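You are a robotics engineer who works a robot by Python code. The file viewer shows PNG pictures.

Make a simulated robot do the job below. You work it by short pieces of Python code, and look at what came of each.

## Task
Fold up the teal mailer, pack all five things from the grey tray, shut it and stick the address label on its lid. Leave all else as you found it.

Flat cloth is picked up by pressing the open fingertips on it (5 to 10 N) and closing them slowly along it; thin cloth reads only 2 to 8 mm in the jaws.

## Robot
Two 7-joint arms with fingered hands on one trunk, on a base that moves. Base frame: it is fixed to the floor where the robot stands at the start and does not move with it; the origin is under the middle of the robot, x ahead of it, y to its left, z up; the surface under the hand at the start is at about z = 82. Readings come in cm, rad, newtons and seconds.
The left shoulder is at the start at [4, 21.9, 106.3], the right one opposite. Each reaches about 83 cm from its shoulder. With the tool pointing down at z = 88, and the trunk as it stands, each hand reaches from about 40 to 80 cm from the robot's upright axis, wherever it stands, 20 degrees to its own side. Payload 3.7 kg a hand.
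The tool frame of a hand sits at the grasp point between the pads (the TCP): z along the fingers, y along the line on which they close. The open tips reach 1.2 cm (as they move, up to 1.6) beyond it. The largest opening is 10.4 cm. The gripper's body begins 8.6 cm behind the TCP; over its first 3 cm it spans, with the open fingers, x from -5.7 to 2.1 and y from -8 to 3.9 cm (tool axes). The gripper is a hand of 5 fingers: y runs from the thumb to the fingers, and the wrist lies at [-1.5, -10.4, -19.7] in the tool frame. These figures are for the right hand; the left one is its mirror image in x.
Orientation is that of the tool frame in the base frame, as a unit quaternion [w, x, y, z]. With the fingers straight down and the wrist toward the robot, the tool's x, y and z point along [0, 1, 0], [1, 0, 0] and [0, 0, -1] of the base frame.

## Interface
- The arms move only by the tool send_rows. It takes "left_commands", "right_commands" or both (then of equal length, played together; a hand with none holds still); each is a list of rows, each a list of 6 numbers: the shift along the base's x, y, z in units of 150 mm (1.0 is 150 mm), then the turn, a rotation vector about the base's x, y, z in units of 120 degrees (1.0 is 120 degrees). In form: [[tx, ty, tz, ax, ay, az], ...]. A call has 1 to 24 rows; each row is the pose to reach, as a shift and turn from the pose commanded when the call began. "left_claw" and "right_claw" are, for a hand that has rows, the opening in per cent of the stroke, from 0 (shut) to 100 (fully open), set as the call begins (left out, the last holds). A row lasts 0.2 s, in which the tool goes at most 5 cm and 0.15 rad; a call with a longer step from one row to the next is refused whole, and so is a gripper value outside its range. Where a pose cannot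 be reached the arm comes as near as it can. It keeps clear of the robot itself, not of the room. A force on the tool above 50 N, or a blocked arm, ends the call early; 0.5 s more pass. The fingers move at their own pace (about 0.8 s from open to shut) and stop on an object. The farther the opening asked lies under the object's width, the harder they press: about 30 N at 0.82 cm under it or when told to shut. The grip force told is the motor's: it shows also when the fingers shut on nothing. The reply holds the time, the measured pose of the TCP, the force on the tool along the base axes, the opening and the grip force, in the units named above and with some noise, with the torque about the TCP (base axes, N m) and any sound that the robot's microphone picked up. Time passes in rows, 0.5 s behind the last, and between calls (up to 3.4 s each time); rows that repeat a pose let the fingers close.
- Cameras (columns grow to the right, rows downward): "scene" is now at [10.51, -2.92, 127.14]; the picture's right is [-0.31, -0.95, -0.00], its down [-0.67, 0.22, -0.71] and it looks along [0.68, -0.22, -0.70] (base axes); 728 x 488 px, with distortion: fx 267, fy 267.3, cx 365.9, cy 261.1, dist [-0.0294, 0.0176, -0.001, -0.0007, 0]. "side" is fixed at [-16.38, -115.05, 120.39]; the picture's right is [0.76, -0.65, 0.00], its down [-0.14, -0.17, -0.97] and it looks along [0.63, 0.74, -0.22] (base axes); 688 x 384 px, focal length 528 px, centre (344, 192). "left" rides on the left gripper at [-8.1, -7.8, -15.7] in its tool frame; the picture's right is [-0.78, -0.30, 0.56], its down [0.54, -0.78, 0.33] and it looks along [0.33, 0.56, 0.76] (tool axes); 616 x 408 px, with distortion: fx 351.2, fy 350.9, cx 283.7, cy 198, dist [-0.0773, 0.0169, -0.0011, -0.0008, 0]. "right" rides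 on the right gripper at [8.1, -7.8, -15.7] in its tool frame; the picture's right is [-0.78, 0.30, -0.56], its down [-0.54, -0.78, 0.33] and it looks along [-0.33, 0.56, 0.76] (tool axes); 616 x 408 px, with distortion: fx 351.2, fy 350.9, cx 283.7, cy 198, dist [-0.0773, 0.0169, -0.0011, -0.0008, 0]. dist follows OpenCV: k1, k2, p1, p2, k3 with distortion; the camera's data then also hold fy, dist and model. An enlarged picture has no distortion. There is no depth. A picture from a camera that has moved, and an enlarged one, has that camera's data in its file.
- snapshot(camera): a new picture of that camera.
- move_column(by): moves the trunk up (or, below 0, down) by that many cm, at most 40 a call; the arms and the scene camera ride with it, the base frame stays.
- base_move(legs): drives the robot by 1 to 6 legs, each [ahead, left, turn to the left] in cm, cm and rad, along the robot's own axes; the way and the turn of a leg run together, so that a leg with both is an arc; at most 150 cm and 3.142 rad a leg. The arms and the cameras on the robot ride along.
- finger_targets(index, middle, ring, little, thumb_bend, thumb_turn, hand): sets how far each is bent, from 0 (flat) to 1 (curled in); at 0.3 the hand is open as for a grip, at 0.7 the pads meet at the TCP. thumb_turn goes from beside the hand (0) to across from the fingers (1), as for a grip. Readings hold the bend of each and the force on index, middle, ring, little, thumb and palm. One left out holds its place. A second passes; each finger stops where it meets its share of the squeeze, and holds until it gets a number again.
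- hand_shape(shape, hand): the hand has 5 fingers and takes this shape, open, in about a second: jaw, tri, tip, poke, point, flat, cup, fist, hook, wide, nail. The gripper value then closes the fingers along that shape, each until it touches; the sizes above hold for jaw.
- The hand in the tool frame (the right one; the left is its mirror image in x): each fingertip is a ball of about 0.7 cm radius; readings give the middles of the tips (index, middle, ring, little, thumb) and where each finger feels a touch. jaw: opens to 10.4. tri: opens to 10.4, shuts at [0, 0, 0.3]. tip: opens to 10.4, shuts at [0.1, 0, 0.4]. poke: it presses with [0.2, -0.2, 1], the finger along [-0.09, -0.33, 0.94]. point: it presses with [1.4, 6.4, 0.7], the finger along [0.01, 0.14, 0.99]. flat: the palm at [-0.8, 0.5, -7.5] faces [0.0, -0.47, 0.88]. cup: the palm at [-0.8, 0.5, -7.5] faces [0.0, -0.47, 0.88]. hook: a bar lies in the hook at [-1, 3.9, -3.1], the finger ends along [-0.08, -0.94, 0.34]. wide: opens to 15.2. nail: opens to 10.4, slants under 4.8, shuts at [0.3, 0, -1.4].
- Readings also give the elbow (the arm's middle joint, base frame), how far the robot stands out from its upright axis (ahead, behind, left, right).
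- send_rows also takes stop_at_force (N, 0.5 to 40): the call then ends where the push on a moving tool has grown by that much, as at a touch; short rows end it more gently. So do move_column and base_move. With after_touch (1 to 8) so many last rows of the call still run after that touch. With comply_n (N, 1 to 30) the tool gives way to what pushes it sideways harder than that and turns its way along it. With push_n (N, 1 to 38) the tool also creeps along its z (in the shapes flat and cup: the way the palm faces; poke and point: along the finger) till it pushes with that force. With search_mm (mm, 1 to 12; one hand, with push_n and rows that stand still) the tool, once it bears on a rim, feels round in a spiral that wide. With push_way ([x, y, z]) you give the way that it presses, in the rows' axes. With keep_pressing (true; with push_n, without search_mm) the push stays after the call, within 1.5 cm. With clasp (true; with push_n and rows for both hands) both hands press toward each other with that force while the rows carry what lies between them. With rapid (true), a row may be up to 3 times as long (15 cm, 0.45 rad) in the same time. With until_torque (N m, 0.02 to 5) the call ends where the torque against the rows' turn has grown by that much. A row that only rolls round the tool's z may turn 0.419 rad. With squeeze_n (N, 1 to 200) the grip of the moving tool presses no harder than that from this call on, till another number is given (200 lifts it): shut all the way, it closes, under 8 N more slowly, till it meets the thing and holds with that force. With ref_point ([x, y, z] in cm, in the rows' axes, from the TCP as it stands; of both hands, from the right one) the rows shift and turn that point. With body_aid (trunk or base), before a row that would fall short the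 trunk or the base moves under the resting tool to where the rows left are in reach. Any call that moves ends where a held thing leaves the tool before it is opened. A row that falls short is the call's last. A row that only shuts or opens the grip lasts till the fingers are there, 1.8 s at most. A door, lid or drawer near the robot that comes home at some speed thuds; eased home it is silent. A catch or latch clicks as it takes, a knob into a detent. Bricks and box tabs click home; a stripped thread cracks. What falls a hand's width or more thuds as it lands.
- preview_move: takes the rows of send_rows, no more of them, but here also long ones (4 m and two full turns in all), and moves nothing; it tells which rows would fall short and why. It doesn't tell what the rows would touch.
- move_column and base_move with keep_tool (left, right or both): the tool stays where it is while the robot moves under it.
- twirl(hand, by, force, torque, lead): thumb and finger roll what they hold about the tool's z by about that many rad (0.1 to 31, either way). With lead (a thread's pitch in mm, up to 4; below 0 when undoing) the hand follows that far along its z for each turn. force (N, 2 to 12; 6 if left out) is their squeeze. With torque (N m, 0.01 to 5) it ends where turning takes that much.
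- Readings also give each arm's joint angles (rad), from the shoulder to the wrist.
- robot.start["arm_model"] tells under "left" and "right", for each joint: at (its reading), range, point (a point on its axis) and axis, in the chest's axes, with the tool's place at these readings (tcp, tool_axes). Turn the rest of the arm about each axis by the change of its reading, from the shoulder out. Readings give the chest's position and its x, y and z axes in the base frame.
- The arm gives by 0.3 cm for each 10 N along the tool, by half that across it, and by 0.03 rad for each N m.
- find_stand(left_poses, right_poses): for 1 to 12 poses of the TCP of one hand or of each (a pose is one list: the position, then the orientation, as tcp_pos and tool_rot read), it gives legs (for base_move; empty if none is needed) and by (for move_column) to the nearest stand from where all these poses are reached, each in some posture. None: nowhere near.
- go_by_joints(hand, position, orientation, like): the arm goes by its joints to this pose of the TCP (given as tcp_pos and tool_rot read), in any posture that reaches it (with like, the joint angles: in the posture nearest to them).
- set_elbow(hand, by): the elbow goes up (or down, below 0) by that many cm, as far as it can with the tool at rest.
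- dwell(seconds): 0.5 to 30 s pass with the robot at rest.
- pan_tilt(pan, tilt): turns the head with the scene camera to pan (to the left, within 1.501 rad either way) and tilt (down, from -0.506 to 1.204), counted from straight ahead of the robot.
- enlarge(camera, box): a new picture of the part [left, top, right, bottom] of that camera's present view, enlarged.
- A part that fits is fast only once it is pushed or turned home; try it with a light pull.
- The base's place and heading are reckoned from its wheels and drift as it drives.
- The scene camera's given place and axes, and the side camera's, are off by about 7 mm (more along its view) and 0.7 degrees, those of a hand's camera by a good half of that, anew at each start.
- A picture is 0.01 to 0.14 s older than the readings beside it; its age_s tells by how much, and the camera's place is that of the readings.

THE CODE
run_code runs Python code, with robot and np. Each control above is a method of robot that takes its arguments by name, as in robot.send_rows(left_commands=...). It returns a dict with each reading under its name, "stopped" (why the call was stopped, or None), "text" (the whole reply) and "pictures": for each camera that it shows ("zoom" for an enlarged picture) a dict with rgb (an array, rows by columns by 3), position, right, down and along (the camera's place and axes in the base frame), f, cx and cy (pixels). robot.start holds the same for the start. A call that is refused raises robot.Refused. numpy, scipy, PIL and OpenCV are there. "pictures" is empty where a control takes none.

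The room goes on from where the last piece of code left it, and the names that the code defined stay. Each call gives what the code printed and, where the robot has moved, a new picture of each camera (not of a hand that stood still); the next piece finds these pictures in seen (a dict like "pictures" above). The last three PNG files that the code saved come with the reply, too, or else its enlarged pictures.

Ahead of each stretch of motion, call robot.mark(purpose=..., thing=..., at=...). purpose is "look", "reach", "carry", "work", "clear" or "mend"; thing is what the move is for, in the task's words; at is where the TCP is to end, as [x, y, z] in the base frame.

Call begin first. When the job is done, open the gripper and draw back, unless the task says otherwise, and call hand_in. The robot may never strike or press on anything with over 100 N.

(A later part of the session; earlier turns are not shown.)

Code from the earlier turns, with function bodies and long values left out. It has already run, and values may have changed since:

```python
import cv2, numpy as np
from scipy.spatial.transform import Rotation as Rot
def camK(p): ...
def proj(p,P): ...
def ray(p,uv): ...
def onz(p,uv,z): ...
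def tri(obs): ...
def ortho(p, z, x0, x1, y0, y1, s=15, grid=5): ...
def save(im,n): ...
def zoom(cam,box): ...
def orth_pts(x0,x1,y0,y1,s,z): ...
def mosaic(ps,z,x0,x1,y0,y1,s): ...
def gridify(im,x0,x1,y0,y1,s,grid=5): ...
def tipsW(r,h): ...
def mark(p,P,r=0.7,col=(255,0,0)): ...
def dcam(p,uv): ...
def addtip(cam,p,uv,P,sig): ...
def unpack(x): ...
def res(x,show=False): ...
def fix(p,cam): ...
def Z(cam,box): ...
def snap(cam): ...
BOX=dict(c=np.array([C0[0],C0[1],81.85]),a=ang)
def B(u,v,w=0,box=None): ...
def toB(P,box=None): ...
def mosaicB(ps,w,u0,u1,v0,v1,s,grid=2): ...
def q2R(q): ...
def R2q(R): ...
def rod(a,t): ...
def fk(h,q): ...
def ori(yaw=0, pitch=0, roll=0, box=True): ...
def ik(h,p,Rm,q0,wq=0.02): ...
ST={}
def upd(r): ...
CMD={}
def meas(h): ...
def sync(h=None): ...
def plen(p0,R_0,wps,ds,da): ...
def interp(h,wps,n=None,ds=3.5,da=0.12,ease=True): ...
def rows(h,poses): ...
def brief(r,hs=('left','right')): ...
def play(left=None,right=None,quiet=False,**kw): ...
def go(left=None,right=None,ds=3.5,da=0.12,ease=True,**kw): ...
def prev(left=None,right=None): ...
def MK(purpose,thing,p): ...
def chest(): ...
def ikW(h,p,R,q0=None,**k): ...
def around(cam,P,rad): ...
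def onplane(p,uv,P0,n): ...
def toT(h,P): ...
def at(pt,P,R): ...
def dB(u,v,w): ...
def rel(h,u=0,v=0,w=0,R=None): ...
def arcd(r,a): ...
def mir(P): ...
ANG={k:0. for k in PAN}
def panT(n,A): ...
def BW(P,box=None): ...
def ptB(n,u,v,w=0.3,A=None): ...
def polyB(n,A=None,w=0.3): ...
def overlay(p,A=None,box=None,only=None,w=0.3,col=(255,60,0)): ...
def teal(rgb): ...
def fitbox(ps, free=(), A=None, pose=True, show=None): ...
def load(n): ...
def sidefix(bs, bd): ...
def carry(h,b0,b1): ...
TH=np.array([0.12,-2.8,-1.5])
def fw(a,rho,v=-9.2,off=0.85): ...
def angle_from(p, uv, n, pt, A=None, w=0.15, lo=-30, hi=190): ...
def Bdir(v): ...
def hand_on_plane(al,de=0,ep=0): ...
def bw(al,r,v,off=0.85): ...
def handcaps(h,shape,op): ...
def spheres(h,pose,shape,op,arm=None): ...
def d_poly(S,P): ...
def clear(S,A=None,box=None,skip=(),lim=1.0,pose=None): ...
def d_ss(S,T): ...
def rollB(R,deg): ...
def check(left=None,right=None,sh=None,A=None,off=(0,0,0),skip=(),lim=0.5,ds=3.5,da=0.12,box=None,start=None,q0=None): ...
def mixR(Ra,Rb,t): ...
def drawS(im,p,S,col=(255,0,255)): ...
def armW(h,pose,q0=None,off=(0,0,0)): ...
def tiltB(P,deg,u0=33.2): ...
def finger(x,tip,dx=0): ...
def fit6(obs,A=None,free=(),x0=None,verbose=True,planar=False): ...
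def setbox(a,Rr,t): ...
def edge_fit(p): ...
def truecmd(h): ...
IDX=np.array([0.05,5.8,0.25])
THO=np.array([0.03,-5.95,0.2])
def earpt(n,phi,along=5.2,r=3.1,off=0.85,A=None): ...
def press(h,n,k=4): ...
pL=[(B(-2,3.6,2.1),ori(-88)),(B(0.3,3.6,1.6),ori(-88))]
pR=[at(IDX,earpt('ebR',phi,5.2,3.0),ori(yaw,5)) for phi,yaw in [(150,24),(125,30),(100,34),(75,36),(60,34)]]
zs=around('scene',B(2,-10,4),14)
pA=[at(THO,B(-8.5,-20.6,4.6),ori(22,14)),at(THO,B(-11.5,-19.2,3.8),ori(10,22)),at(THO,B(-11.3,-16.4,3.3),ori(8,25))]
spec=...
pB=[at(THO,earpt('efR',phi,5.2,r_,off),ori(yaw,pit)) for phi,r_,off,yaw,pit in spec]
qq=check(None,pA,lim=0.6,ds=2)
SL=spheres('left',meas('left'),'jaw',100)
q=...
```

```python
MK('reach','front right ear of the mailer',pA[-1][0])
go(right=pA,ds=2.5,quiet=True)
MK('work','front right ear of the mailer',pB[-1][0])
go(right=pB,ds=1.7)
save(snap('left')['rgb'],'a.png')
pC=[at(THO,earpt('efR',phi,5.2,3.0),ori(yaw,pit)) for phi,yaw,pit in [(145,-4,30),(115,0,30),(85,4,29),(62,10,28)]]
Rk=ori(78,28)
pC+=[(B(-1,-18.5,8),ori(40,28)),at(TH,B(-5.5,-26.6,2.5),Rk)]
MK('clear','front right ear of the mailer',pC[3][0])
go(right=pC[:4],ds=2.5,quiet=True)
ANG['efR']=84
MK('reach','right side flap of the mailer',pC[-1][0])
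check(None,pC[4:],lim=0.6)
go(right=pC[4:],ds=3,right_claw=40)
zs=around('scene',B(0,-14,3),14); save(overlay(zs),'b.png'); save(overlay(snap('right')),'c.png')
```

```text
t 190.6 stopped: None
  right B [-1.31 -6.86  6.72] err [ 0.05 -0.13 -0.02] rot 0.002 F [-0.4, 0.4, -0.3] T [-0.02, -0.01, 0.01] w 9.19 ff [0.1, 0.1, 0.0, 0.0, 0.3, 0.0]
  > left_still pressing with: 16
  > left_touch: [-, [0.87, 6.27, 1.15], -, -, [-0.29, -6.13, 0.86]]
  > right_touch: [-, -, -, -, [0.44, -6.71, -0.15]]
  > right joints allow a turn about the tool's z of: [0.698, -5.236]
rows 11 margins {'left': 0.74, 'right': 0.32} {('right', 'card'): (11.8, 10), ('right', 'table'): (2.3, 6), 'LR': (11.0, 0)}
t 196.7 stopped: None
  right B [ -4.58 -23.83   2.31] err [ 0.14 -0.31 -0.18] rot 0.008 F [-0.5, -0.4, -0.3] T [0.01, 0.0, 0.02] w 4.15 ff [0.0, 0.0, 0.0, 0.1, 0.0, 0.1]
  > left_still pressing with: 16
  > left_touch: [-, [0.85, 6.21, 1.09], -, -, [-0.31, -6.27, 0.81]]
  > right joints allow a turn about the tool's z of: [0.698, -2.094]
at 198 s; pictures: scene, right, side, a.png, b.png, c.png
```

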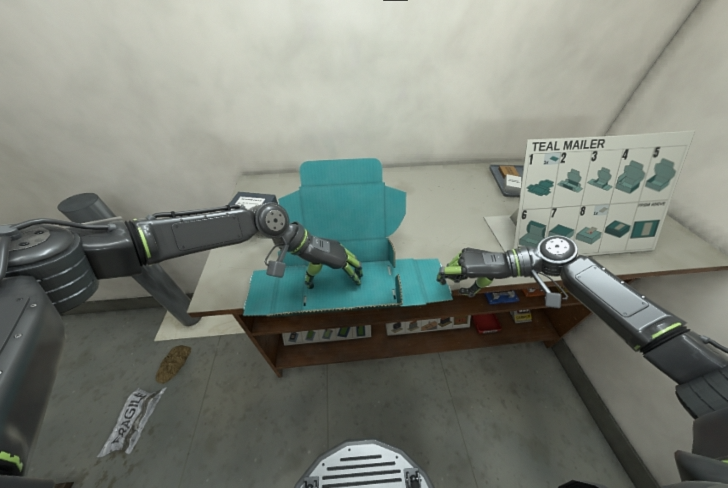

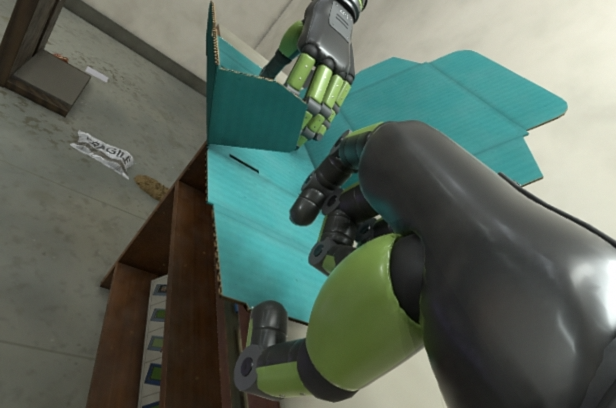

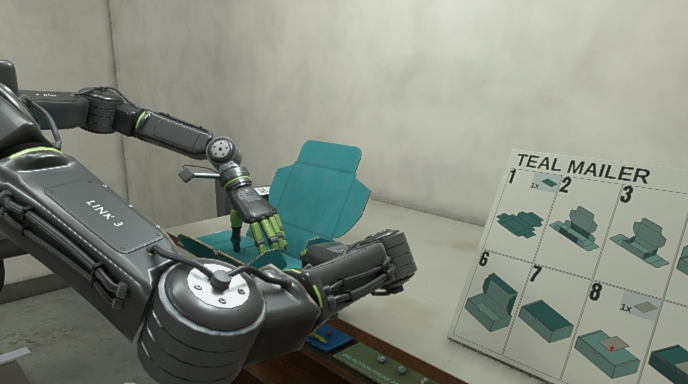

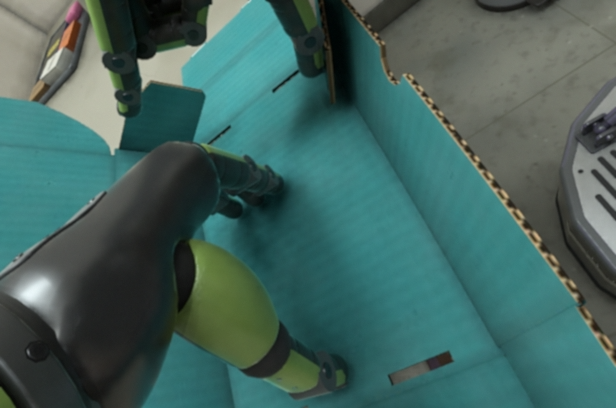

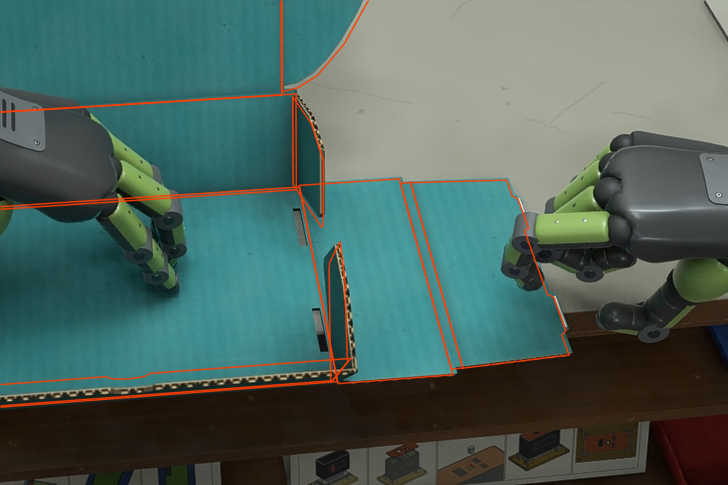

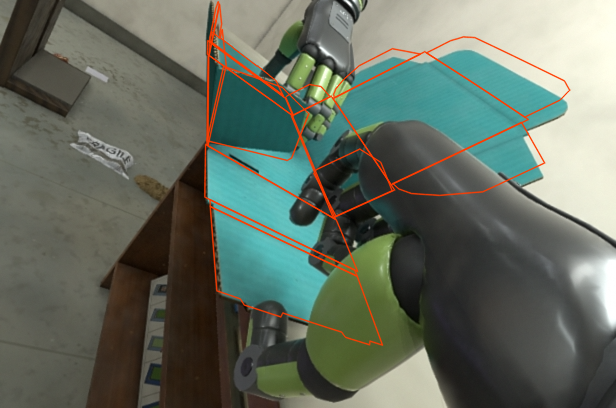

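```python
zr=snap('right'); zl=snap('left')
print('front',angle_from(zs,(220,386),'front',[(-13.44,0),(-13.44,-5)]),angle_from(zr,(211,60),'front',[(-13.44,0),(-13.44,-5)]))
zs2=Z('scene',[215,130,505,323])
b,a=fitbox([zs2,zr],free=['back','lid','front'],pose=False)
print('ear tips',angle_from(zr,(297,150),'efR',[(-7.5,-17.6)],A=a),angle_from(zs,(338,243),'efR',[(-11.7,-17.78)],A=a),angle_from(zs,(322,224),'ebR',[(7.5,-17.6)],A=a))
save(overlay(zs2,a),'a.png'); save(overlay(zr,a),'b.png'); save(overlay(zl,a),'c.png')
```

```text
front [(61.2, 0.01)] [(60.5, 0.0)]
shift [0. 0. 0.] yaw 0.50 {'back': np.float64(57.1), 'lid': np.float64(6.1), 'front': np.float64(62.7)} cost 9869 5824
ear tips [(86.8, 0.63)] [(87.2, 0.16)] [(85.5, 0.69)]
at 201 s; pictures: a.png, b.png, c.png
```

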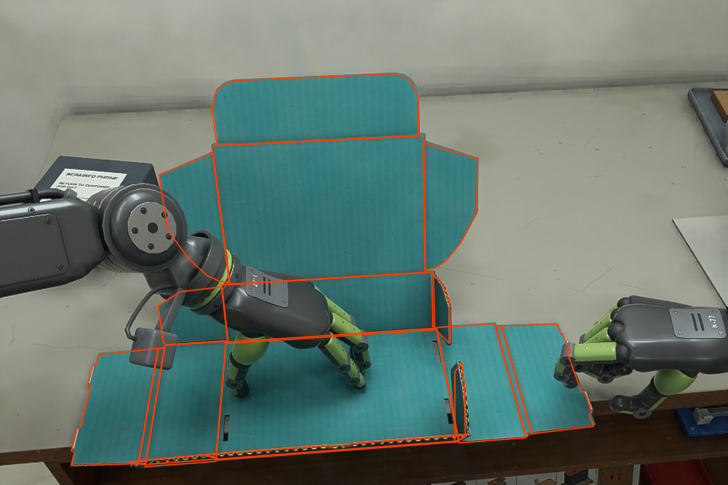

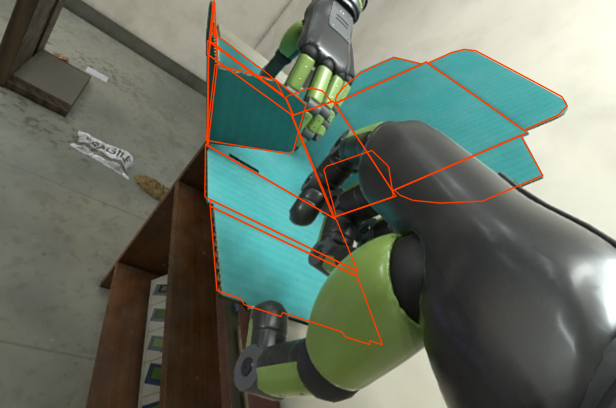

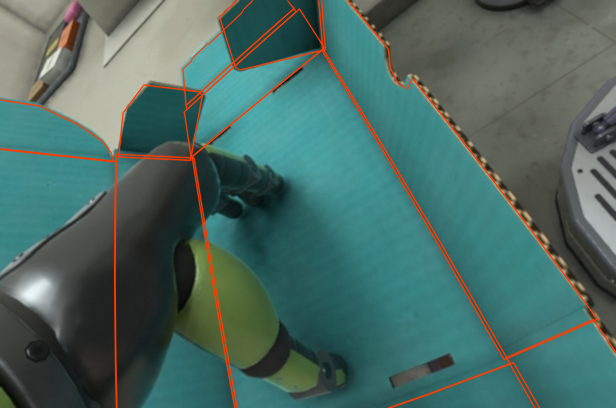

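```python
ANG.update(front=61,back=58,lid=5,efR=87,ebR=85)
def sw(s,g,rho,u,off=0.88):
    g=np.radians(g); return B(u,s*(11.3+rho*np.cos(g)+off*np.sin(g)),0.15+rho*np.sin(g)-off*np.cos(g))
pA=[at(TH,B(-5.4,-26.2,0.5),Rk),at(TH,B(-5.35,-25.6,-1.05),Rk),at(TH,B(-5.3,-23.2,-1.05),Rk)]
spec=[(3,11.8,-5.3,28),(10,11.7,-5.3,29),(22,11.4,-5.1,31),(38,11.1,-4.8,35),(55,10.9,-4.5,38),(72,10.8,-4.2,41),(88,10.8,-4.0,43)]
pB=[at(TH,sw(-1,g,rho,u),ori(78,pit)) for g,rho,u,pit in spec]
qq=check(None,pA,lim=0.6,ds=1); SL=spheres('left',meas('left'),'jaw',100); q=qq['right']
for s_,ps in zip(spec,pB):
    q,mg,P=armW('right',ps,q); S=spheres('right',ps,'nail',40,P); print(s_[0],mg,clear(S,dict(ANG,oR=s_[0]),pose=ps,lim=0.8),'LR',d_ss(S,SL))
prev(right=pA+pB)
```

```text
rows 8 margins {'left': 0.74, 'right': 0.66} {('right', 'card'): (10.1, 4), ('right', 'table'): (0.8, 4), 'LR': (14.8, 7), ('right', 'iR'): (0.2, (0.0, -3.0, -2.0), 5), ('right', 'sR'): (0.5, (0.0, 3.0, -1.0), 6)}
3 0.83 {'iR': (-0.1, (0.0, -3.0, -2.0)), 'card': 11.2, 'table': 1.7} LR 14.1
10 0.82 {'iR': (-0.1, (0.0, -3.0, -1.0)), 'card': 11.7, 'table': 3.2} LR 14.3
22 0.81 {'iR': (-0.1, (0.0, -3.0, -2.0)), 'card': 12.6, 'table': 2.5} LR 14.4
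38 0.79 {'iR': (-0.1, (0.0, -3.0, -1.0)), 'card': 13.5, 'table': 4.5} LR 14.0
55 0.79 {'iR': (-0.1, (0.0, -3.0, -2.0)), 'card': 14.7, 'table': 6.7} LR 12.7
72 0.82 {'iR': (-0.1, (0.0, -3.0, -2.0)), 'card': 15.9, 'table': 8.1} LR 10.9
88 0.81 {'iR': (-0.5, (-1.0, 0.0, -3.0)), 'card': 17.4, 'table': 8.8} LR 8.8
every row is in reach
right fingertips at the last pose, as now bent (base frame): [[34.1, -36.3, 96.6], [34.1, -41.1, 96.9], [35.5, -42.2, 97.3], [36.6, -42.9, 97.6], [33.2, -40.5, 92.7]]
at 203 s; pictures: scene, side
```

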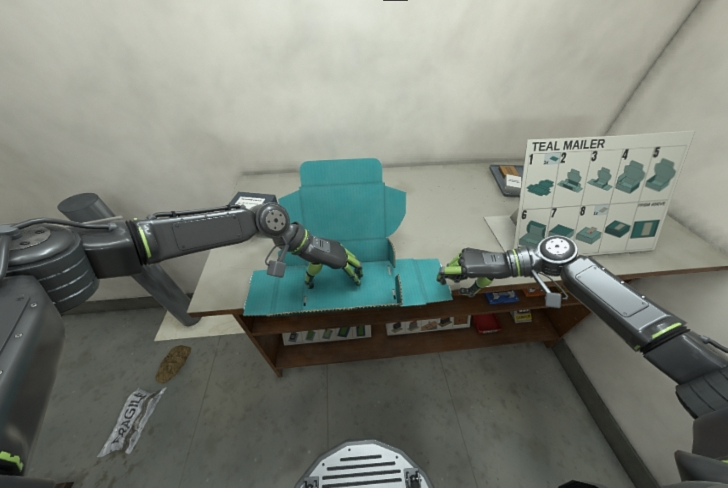

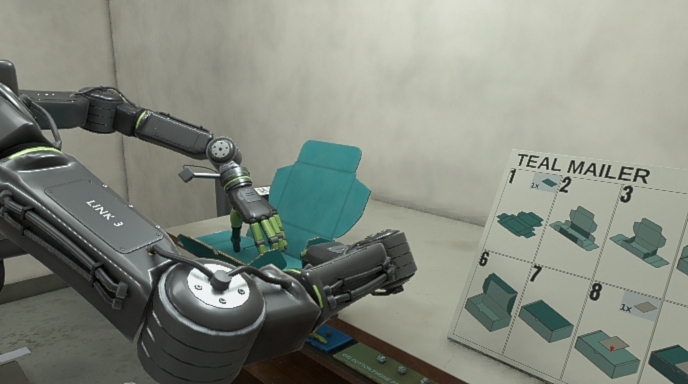

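```python
pB[-1]=at(TH,sw(-1,88,11.2,-4.0),ori(78,40)); pB[-2]=at(TH,sw(-1,72,11.1,-4.2),ori(78,39))
MK('reach','right side flap of the mailer',pA[-1][0])
go(right=pA,ds=1.2,quiet=True)
MK('work','right side flap of the mailer',pB[-1][0])
go(right=pB,ds=1.9)
ANG['oR']=85
zs=around('scene',B(0,-12,5),13); save(overlay(zs),'a.png'); save(overlay(snap('left')),'b.png')
```

```text
t 208.4 stopped: None
  right B [-3.1  -9.77 11.8 ] err [ 0.14 -0.22 -0.16] rot 0.005 F [-0.3, 0.4, 0.9] T [0.01, -0.02, 0.03] w 4.28 ff [0.1, 0.1, 0.1, 0.0, 0.8, 0.0]
  > left_still pressing with: 16
  > left_touch: [-, [0.83, 6.16, 1.17], -, -, [-0.39, -6.2, 0.79]]
  > right_touch: [-, -, -, -, [0.75, -2.25, -0.94]]
  > right joints allow a turn about the tool's z of: [0.524, -2.443]
at 210 s; pictures: scene, right, side, a.png, b.png
```

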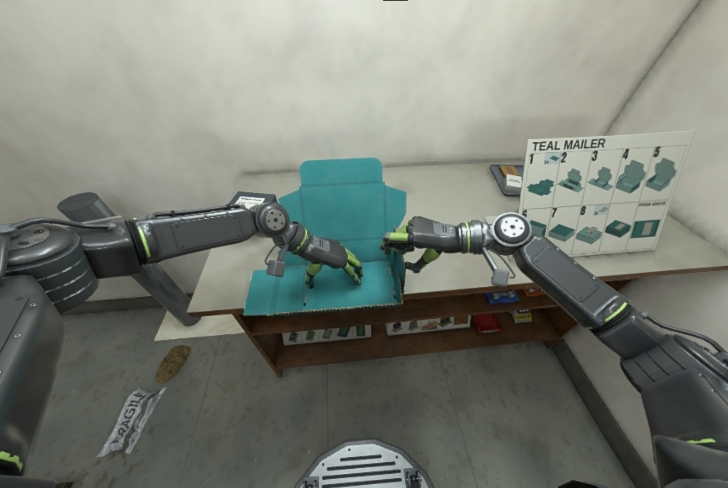

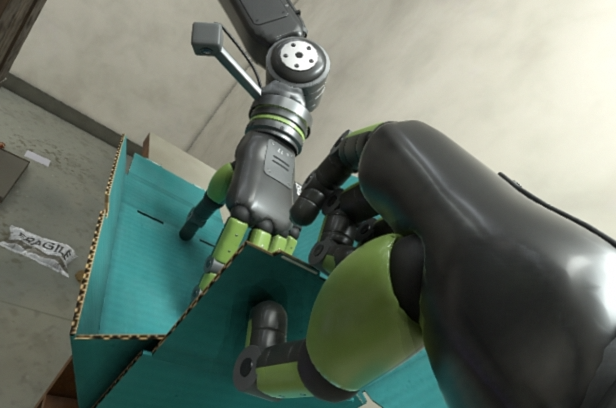

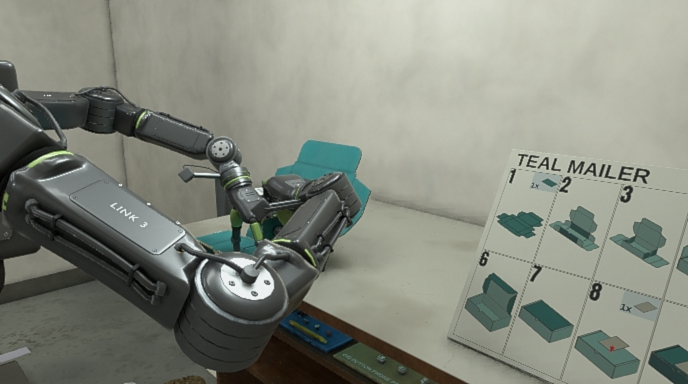

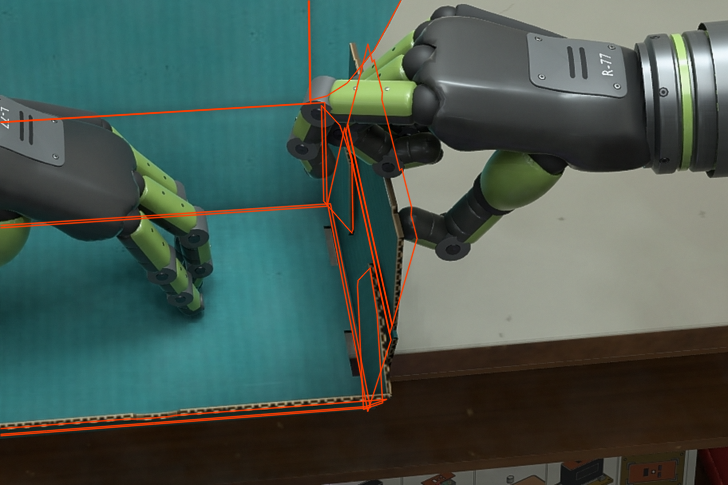

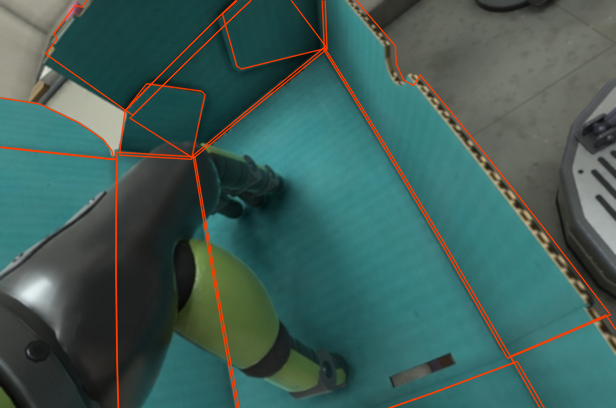

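```python
pC=[at(TH,sw(-1,g,rho,-4),ori(78,pit)) for g,rho,pit in [(70,11.3,36),(52,11.4,32),(38,11.6,28)]]+[at(TH,sw(-1,36,15.2,-4),ori(80,24))]
MK('clear','right side flap of the mailer',pC[-1][0])
go(right=pC,ds=3,quiet=True)
ANG.update(oR=44,sR=3,iR=3,front=63)
zs=around('scene',B(0,-12,5),13); save(overlay(zs),'a.png')
print(truecmd('left'))
def mirP(ps):
    # mirror a right-hand pose about the box's middle plane
    p,R=ps; Rb=Rot.from_euler('z',BOX['a']).as_matrix(); M=Rb@np.diag([1,-1,1])@Rb.T
    q=toB(p); return (B(q[0],-q[1],q[2]),Rot.from_matrix(M@R.as_matrix()@np.diag([-1,1,1])))
Rhold=(B(0.3,-3.6,1.7),ori(88))
pR=[(B(-2,-21,16),ori(82,15)),(B(-0.5,-10,14),ori(86,4)),(B(0.3,-4.2,7),ori(88)),Rhold]
pL=[(B(0,4.5,7),ori(-86)),(B(0.5,14,11),ori(-65,0)),(B(4,22,8),ori(-45,2)),mirP(at(IDX,B(12.4,-20.2,5),ori(40,2)))]
check(pL,pR,sh={'left':('jaw',100),'right':('nail',100)},lim=0.8); prev(left=pL,right=pR)
```

```text
[-0.17  0.12 -1.15]
rows 11 margins {'left': 0.73, 'right': 0.64} {('left', 'card'): (41.6, 0), ('left', 'table'): (1.2, 0), ('right', 'card'): (14.9, 0), ('right', 'table'): (0.7, 10), 'LR': (13.2, 5), ('right', 'base'): (0.3, (-0.0, -6.0, 0.0), 10)}
every row is in reach
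left fingertips at the last pose, as now bent (base frame): [[49.0, -7.9, 86.8], [50.1, -6.6, 86.7], [51.2, -5.3, 87.0], [52.0, -4.0, 88.9], [40.5, -0.2, 86.8]]
right fingertips at the last pose, as now bent (base frame): [[37.4, -28.6, 85.0], [38.3, -31.8, 88.3], [39.9, -32.2, 89.1], [41.1, -32.3, 89.8], [37.3, -34.3, 85.1]]
at 214 s; pictures: scene, right, side, a.png
```

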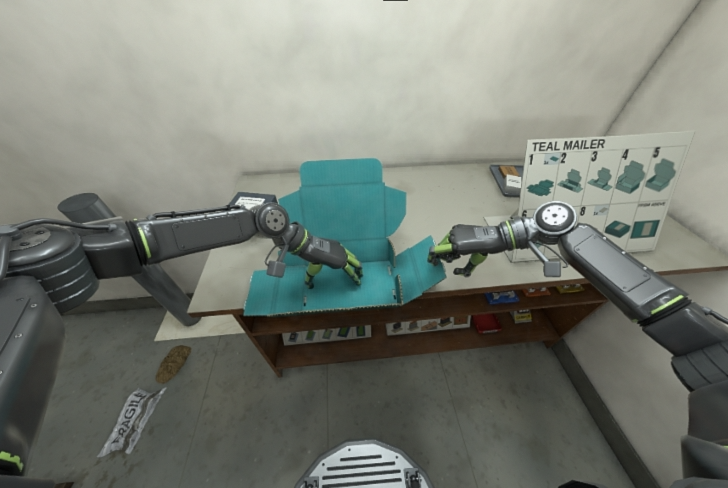

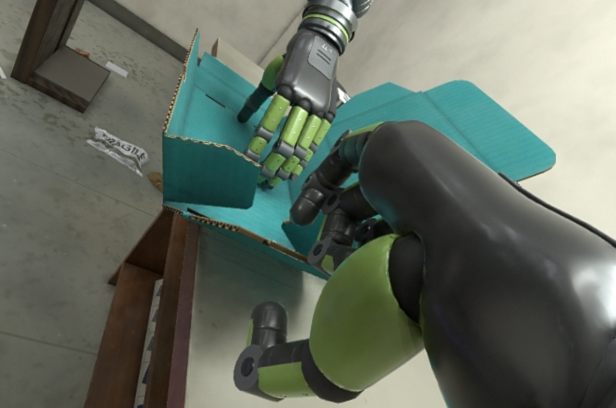

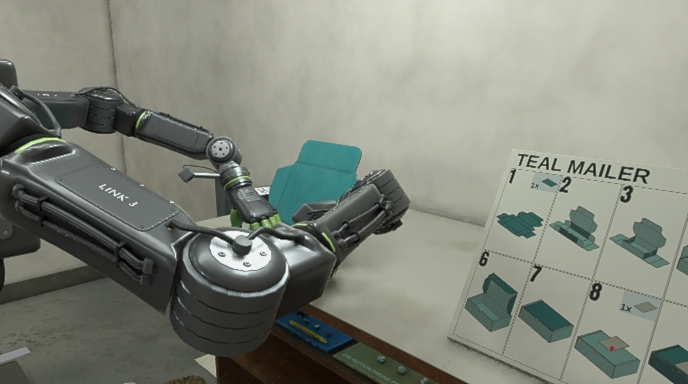

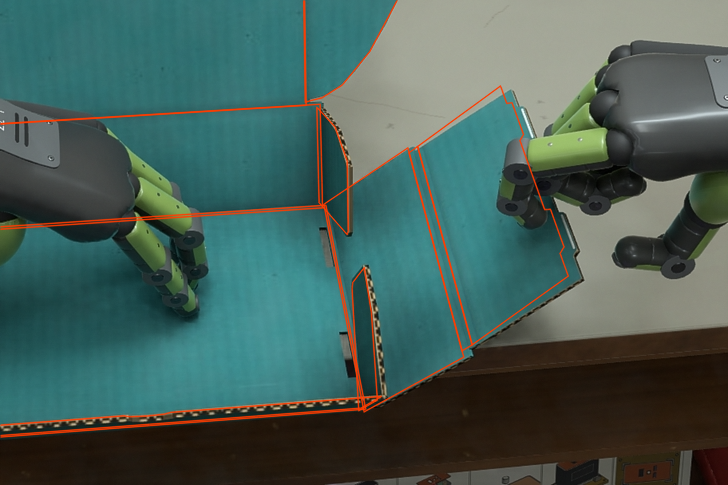

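```python
ANG.update(oR=42,sR=1,iR=1)
MK('reach','base and back left ear of the mailer',Rhold[0])
go(pL,pR,right_claw=100)
upd(robot.hand_shape(shape='nail',hand='left'))
press('right',16); print(ST['right_ft_force'],ST['right_finger forces'])
zs2=Z('scene',[215,130,505,323]); zl=snap('left')
b,a=fitbox([zs2,zl],free=['back','lid','front','oR']); save(overlay(zs2,a,b),'a.png'); save(overlay(zl,a,b),'b.png')
```

```text
t 218.1 stopped: None
  left B [ 8.06 24.35  5.3 ] err [0.07 0.38 0.25] rot 0.022 F [0.1, -1.0, 0.2] T [0.02, 0.01, 0.01] w 10.19 ff [0.0, 0.1, 0.0, 0.0, 0.0, 0.0]
  right B [ 0.36 -3.57  1.73] err [0.06 0.03 0.03] rot 0.006 F [0.0, 0.6, -1.0] T [0.03, 0.0, 0.04] w 10.42 ff [0.1, 0.0, 0.0, 0.1, 0.1, 0.0]
  > left joints allow a turn about the tool's z of: [1.222, 0.0]
  > right joints allow a turn about the tool's z of: [3.84, -1.396]
[-1.8, -1.2, 15.6] [7.0, 0.0, 0.0, 0.0, 8.8, 0.1]
shift [ 0.08 -0.19  0.  ] yaw 0.62 {'back': np.float64(59.4), 'lid': np.float64(4.2), 'front': np.float64(63.6), 'oR': np.float64(43.3)} cost 10306 8459
at 220 s; pictures: scene, right, left, side, a.png, b.png
```

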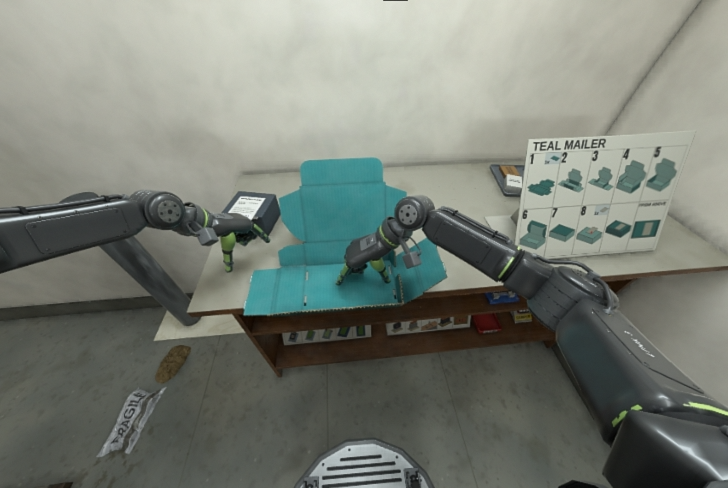

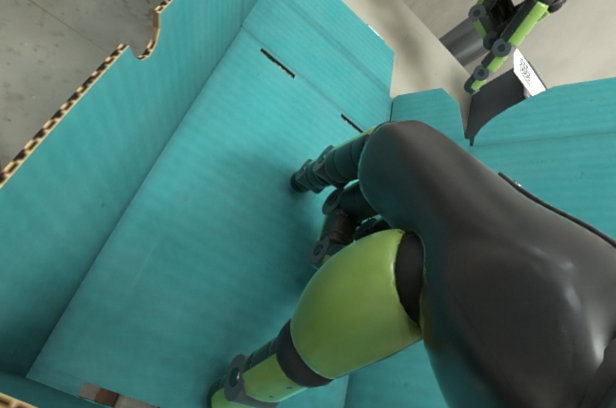

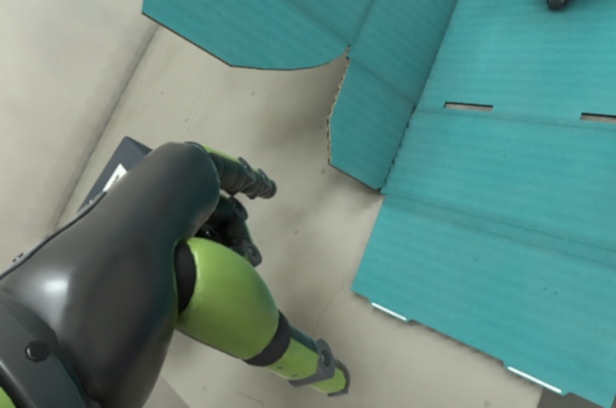

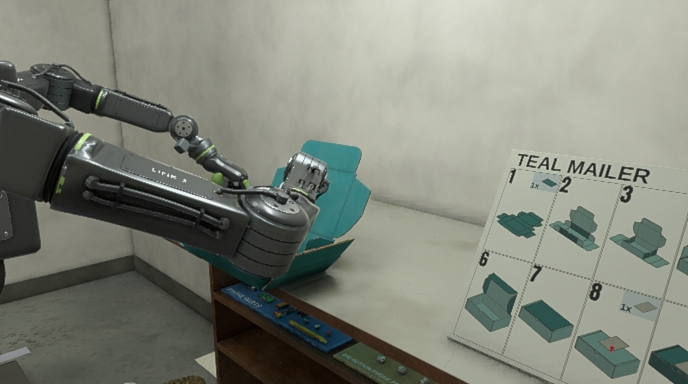

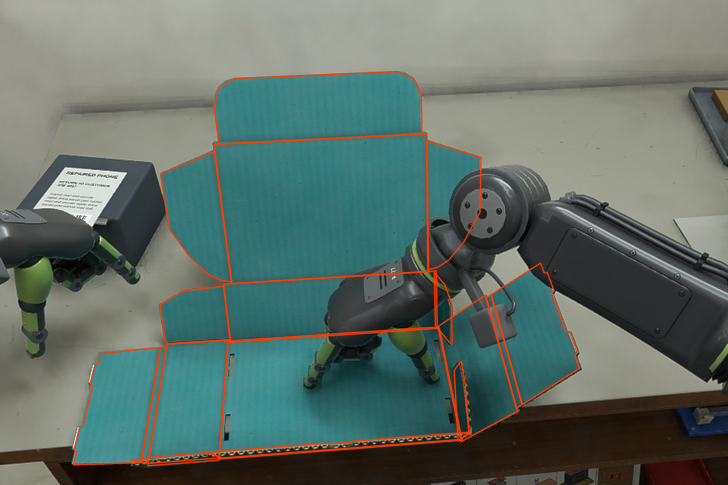

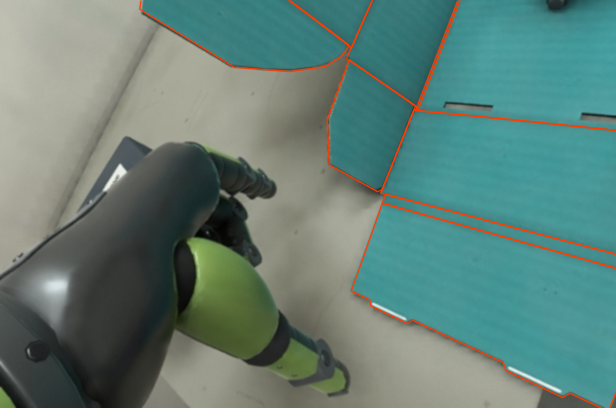

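```python
BOX.update(b); ANG.update(a); sync('left')
print(ST['left_joint angles'],toB(np.array(ST['left_elbow'])),ST['right_joint angles'])
IDXL=IDX*[-1,1,1]; THOL=THO*[-1,1,1]
pA=[at(IDXL,B(12.4,18.6,3.5),ori(-40,2)),at(IDXL,B(12.2,16.4,3.3),ori(-40,2))]
spec=[(0,3.7,1.4,40,2),(25,3.3,1.4,40,3),(50,3.1,1.3,40,4),(75,3.0,1.0,40,5),(100,3.0,0.85,36,5),(125,3.0,0.85,30,5),(148,2.9,0.85,25,5),(170,2.9,0.85,20,5)]
pB=[at(IDXL,earpt('ebL',phi,5.2,r_,off),ori(-yaw,pit)) for phi,r_,off,yaw,pit in spec]
SR=spheres('right',meas('right'),'nail',100); q=None
for s_,ps in zip(spec,pB):
    q,mg,P=armW('left',ps,q); S=spheres('left',ps,'nail',100,P); print(s_[0],mg,clear(S,dict(ANG,ebL=s_[0]),pose=ps,lim=0.8),'LR',d_ss(S,SR))
prev(left=pA+pB)
```

```text
[1.745, 0.874, -2.091, 1.459, 1.922, -0.557, -0.278] [-23.98  45.12  35.19] [1.084, 0.435, -1.161, 1.37, 1.55, -1.173, -0.808]
0 0.46 {'ebL': (-0.8, (-0.0, 5.0, -2.0)), 'card': 59.6, 'table': 1.4} LR 15.3
25 0.52 {'ebL': (-0.8, (-0.0, 5.0, -2.0)), 'card': 59.5, 'table': 2.1} LR 14.4
50 0.59 {'ebL': (-0.4, (-0.0, 5.0, -2.0)), 'card': 58.5, 'table': 2.8} LR 12.8
75 0.59 {'ebL': (-0.0, (-0.0, 5.0, -1.0)), 'card': 56.5, 'table': 3.3} LR 10.7
100 0.53 {'ebL': (-0.1, (-0.0, 6.0, 0.0)), 'card': 54.1, 'table': 4.7} LR 8.6
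125 0.51 {'ebL': (-0.1, (-0.0, 6.0, 0.0)), 'card': 51.9, 'table': 4.4} LR 6.8
148 0.54 {'ebL': (-0.1, (-0.0, 6.0, 0.0)), 'card': 50.2, 'table': 2.6} LR 5.9
170 0.6 {'back': (0.8, (-0.0, 6.0, 0.0)), 'ebL': (-0.1, (-0.0, 6.0, 0.0)), 'card': 49.2, 'table': 1.7} LR 4.8
every row is in reach
left fingertips at the last pose, as now bent (base frame): [[44.2, -22.1, 85.2], [38.4, -19.1, 89.6], [38.4, -17.4, 90.3], [38.7, -16.4, 91.0], [33.2, -18.3, 84.2]]
at 220 s; pictures: scene, side
```

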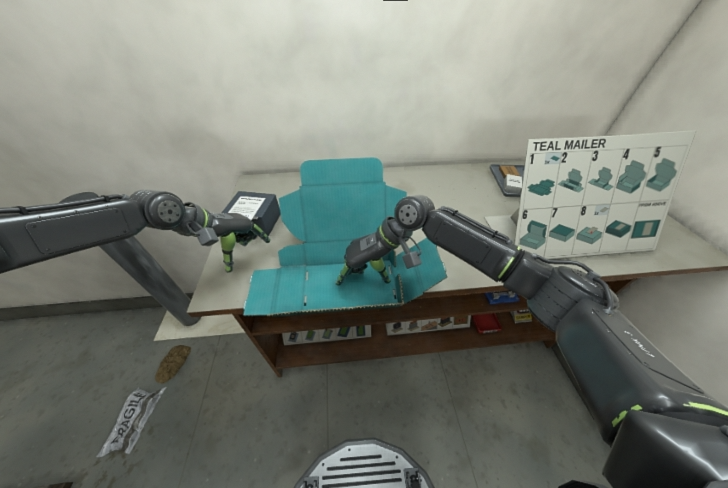

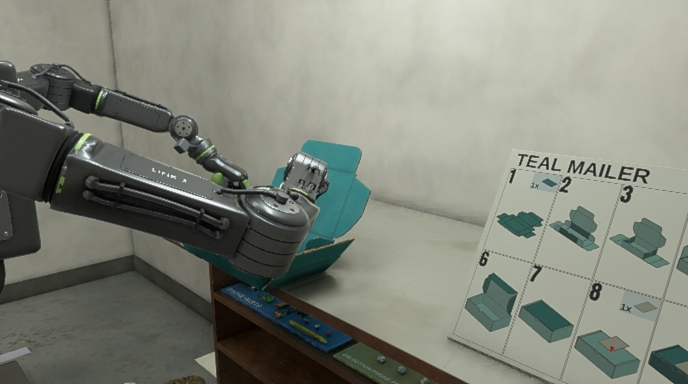

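```python
MK('reach','back left ear of the mailer',pA[-1][0])
go(left=pA,ds=2,quiet=True)
MK('work','back left ear of the mailer',pB[-1][0])
go(left=pB,ds=1.7)
pC=[at(IDXL,earpt('ebL',phi,5.2,3.0),ori(-yaw,5)) for phi,yaw in [(150,24),(125,30),(100,34),(75,36),(60,34)]]
pA=[at(THOL,B(-8.5,20.6,4.6),ori(-22,14)),at(THOL,B(-11.7,19.2,3.7),ori(-10,22)),at(THOL,B(-11.5,16.4,3.1),ori(-8,25))]
spec=[(0,3.6,1.0,8,25),(25,3.3,1.0,8,25),(50,3.1,0.95,6,26),(75,3.0,0.9,3,28),(100,3.0,0.85,0,30),(125,3.0,0.85,-3,30),(148,2.9,0.85,-5,30),(167,2.9,0.85,-6,30)]
pB=[at(THOL,earpt('efL',phi,5.2,r_,off),ori(-yaw,pit)) for phi,r_,off,yaw,pit in spec]
MK('clear','back left ear of the mailer',pC[-1][0])
go(left=pC,ds=2.5,quiet=True); ANG['ebL']=85
qq=check(pA,None,lim=0.6,ds=2); q=qq['left']
for s_,ps in zip(spec,pB):
    q,mg,P=armW('left',ps,q); S=spheres('left',ps,'nail',100,P); print(s_[0],mg,clear(S,dict(ANG,efL=s_[0]),pose=ps,lim=0.8),'LR',d_ss(S,SR))
prev(left=pA+pB)
```

```text
t 225.6 stopped: None
  left B [1.73 7.73 3.07] err [ 0.03 -0.38 -0.21] rot 0.007 F [0.0, 0.1, 0.1] T [0.0, -0.02, 0.03] w 9.66 ff [0.5, 0.0, 0.0, 0.0, 0.0, 0.0]
  > left_touch: [[0.36, 5.75, 0.98], -, -, -, -]
  > right_still pressing with: 16
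  > right_touch: [[0.24, 5.87, 0.91], -, -, -, [0.19, -6.29, 0.66]]
  > left joints allow a turn about the tool's z of: [0.524, -2.269]
rows 7 margins {'left': 0.09, 'right': 0.81} {('left', 'card'): (58.3, 0), ('left', 'table'): (4.6, 0), 'LR': (12.4, 6)}
0 0.16 {'efL': (-0.2, (0.0, -6.0, -1.0)), 'card': 58.2, 'table': 7.1} LR 12.1
25 0.22 {'efL': (-0.2, (0.0, -6.0, -1.0)), 'card': 57.5, 'table': 7.9} LR 12.6
50 0.27 {'efL': (-0.1, (0.0, -6.0, -2.0)), 'card': 55.6, 'table': 8.8} LR 12.5
75 0.31 {'efL': (-0.1, (-0.0, -6.0, 0.0)), 'card': 53.0, 'table': 4.1} LR 10.7
100 0.34 {'efL': (-0.1, (0.0, -6.0, 0.0)), 'card': 50.4, 'table': 4.4} LR 8.6
125 0.36 {'efL': (-0.1, (0.0, -6.0, -2.0)), 'card': 47.9, 'table': 4.1} LR 6.8
148 0.32 {'efL': (-0.1, (-0.0, -6.0, -2.0)), 'card': 46.3, 'table': 9.4} LR 6.1
167 0.26 {'efL': (-0.1, (-0.0, -6.0, 0.0)), 'card': 45.8, 'table': 8.7} LR 5.4
every row is in reach
left fingertips at the last pose, as now bent (base frame): [[40.5, -21.0, 91.2], [32.8, -21.0, 92.4], [31.8, -19.5, 92.8], [31.3, -18.5, 93.4], [30.5, -22.2, 85.3]]
at 229 s; pictures: scene, right, left, side
```

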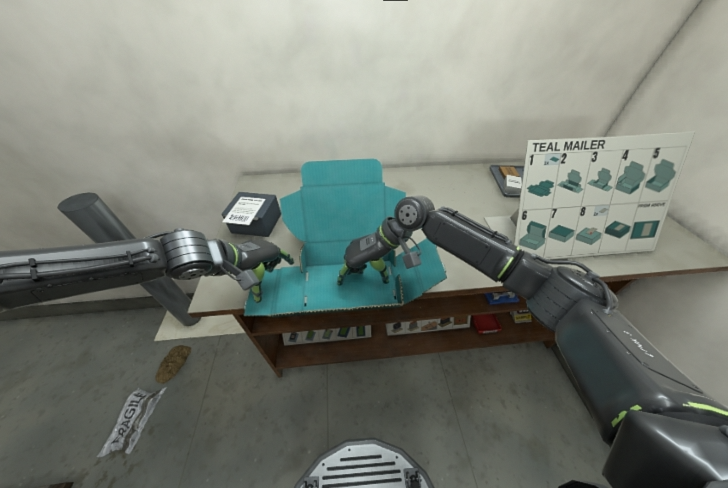

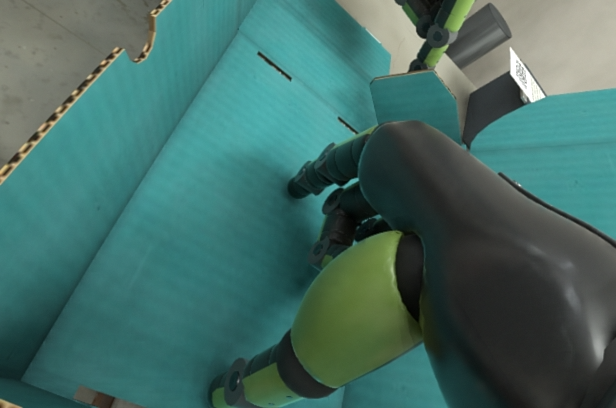

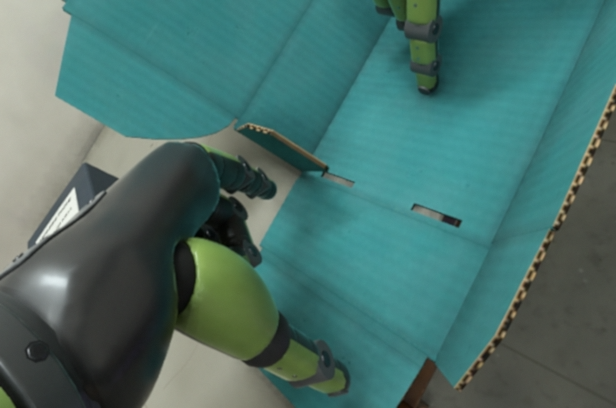

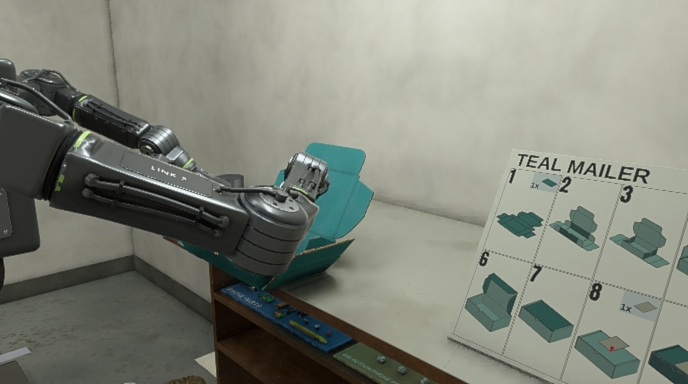

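```python
MK('reach','front left ear of the mailer',pA[-1][0])
go(left=pA,ds=2.5,quiet=True)
MK('work','front left ear of the mailer',pB[-1][0])
go(left=pB,ds=1.7)
pC=[at(THOL,earpt('efL',phi,5.2,3.0),ori(-yaw,pit)) for phi,yaw,pit in [(145,-4,30),(115,0,30),(85,4,29),(62,10,28)]]
MK('clear','front left ear of the mailer',pC[-1][0])
go(left=pC,ds=2.5,quiet=True); ANG['efL']=85
zs2=Z('scene',[215,130,505,323]); zl=snap('left'); zr=snap('right')
b,a=fitbox([zs2,zl,zr],free=['back','lid','front']); save(overlay(zs2,a,b),'a.png'); save(overlay(zl,a,b),'b.png'); save(overlay(zr,a,b),'c.png')
```

```text
t 235.1 stopped: None
  left B [-1.74  6.33  6.38] err [-0.11 -0.41 -0.4 ] rot 0.005 F [0.8, 0.9, 0.7] T [-0.02, 0.03, -0.01] w 8.81 ff [0.0, 0.0, 0.0, 0.0, 0.4, 0.0]
  > left_touch: [-, -, -, -, [-0.28, -6.33, -2.04]]
  > right_still pressing with: 16
  > right_touch: [[0.2, 5.68, 0.9], -, -, -, [0.35, -6.36, 0.78]]
  > left joints allow a turn about the tool's z of: [1.745, -0.349]
shift [-0.04  0.11  0.  ] yaw 0.32 {'back': np.float64(58.5), 'lid': np.float64(0.8), 'front': np.float64(61.7)} cost 25797 22180
at 238 s; pictures: scene, left, side, a.png, b.png, c.png
```

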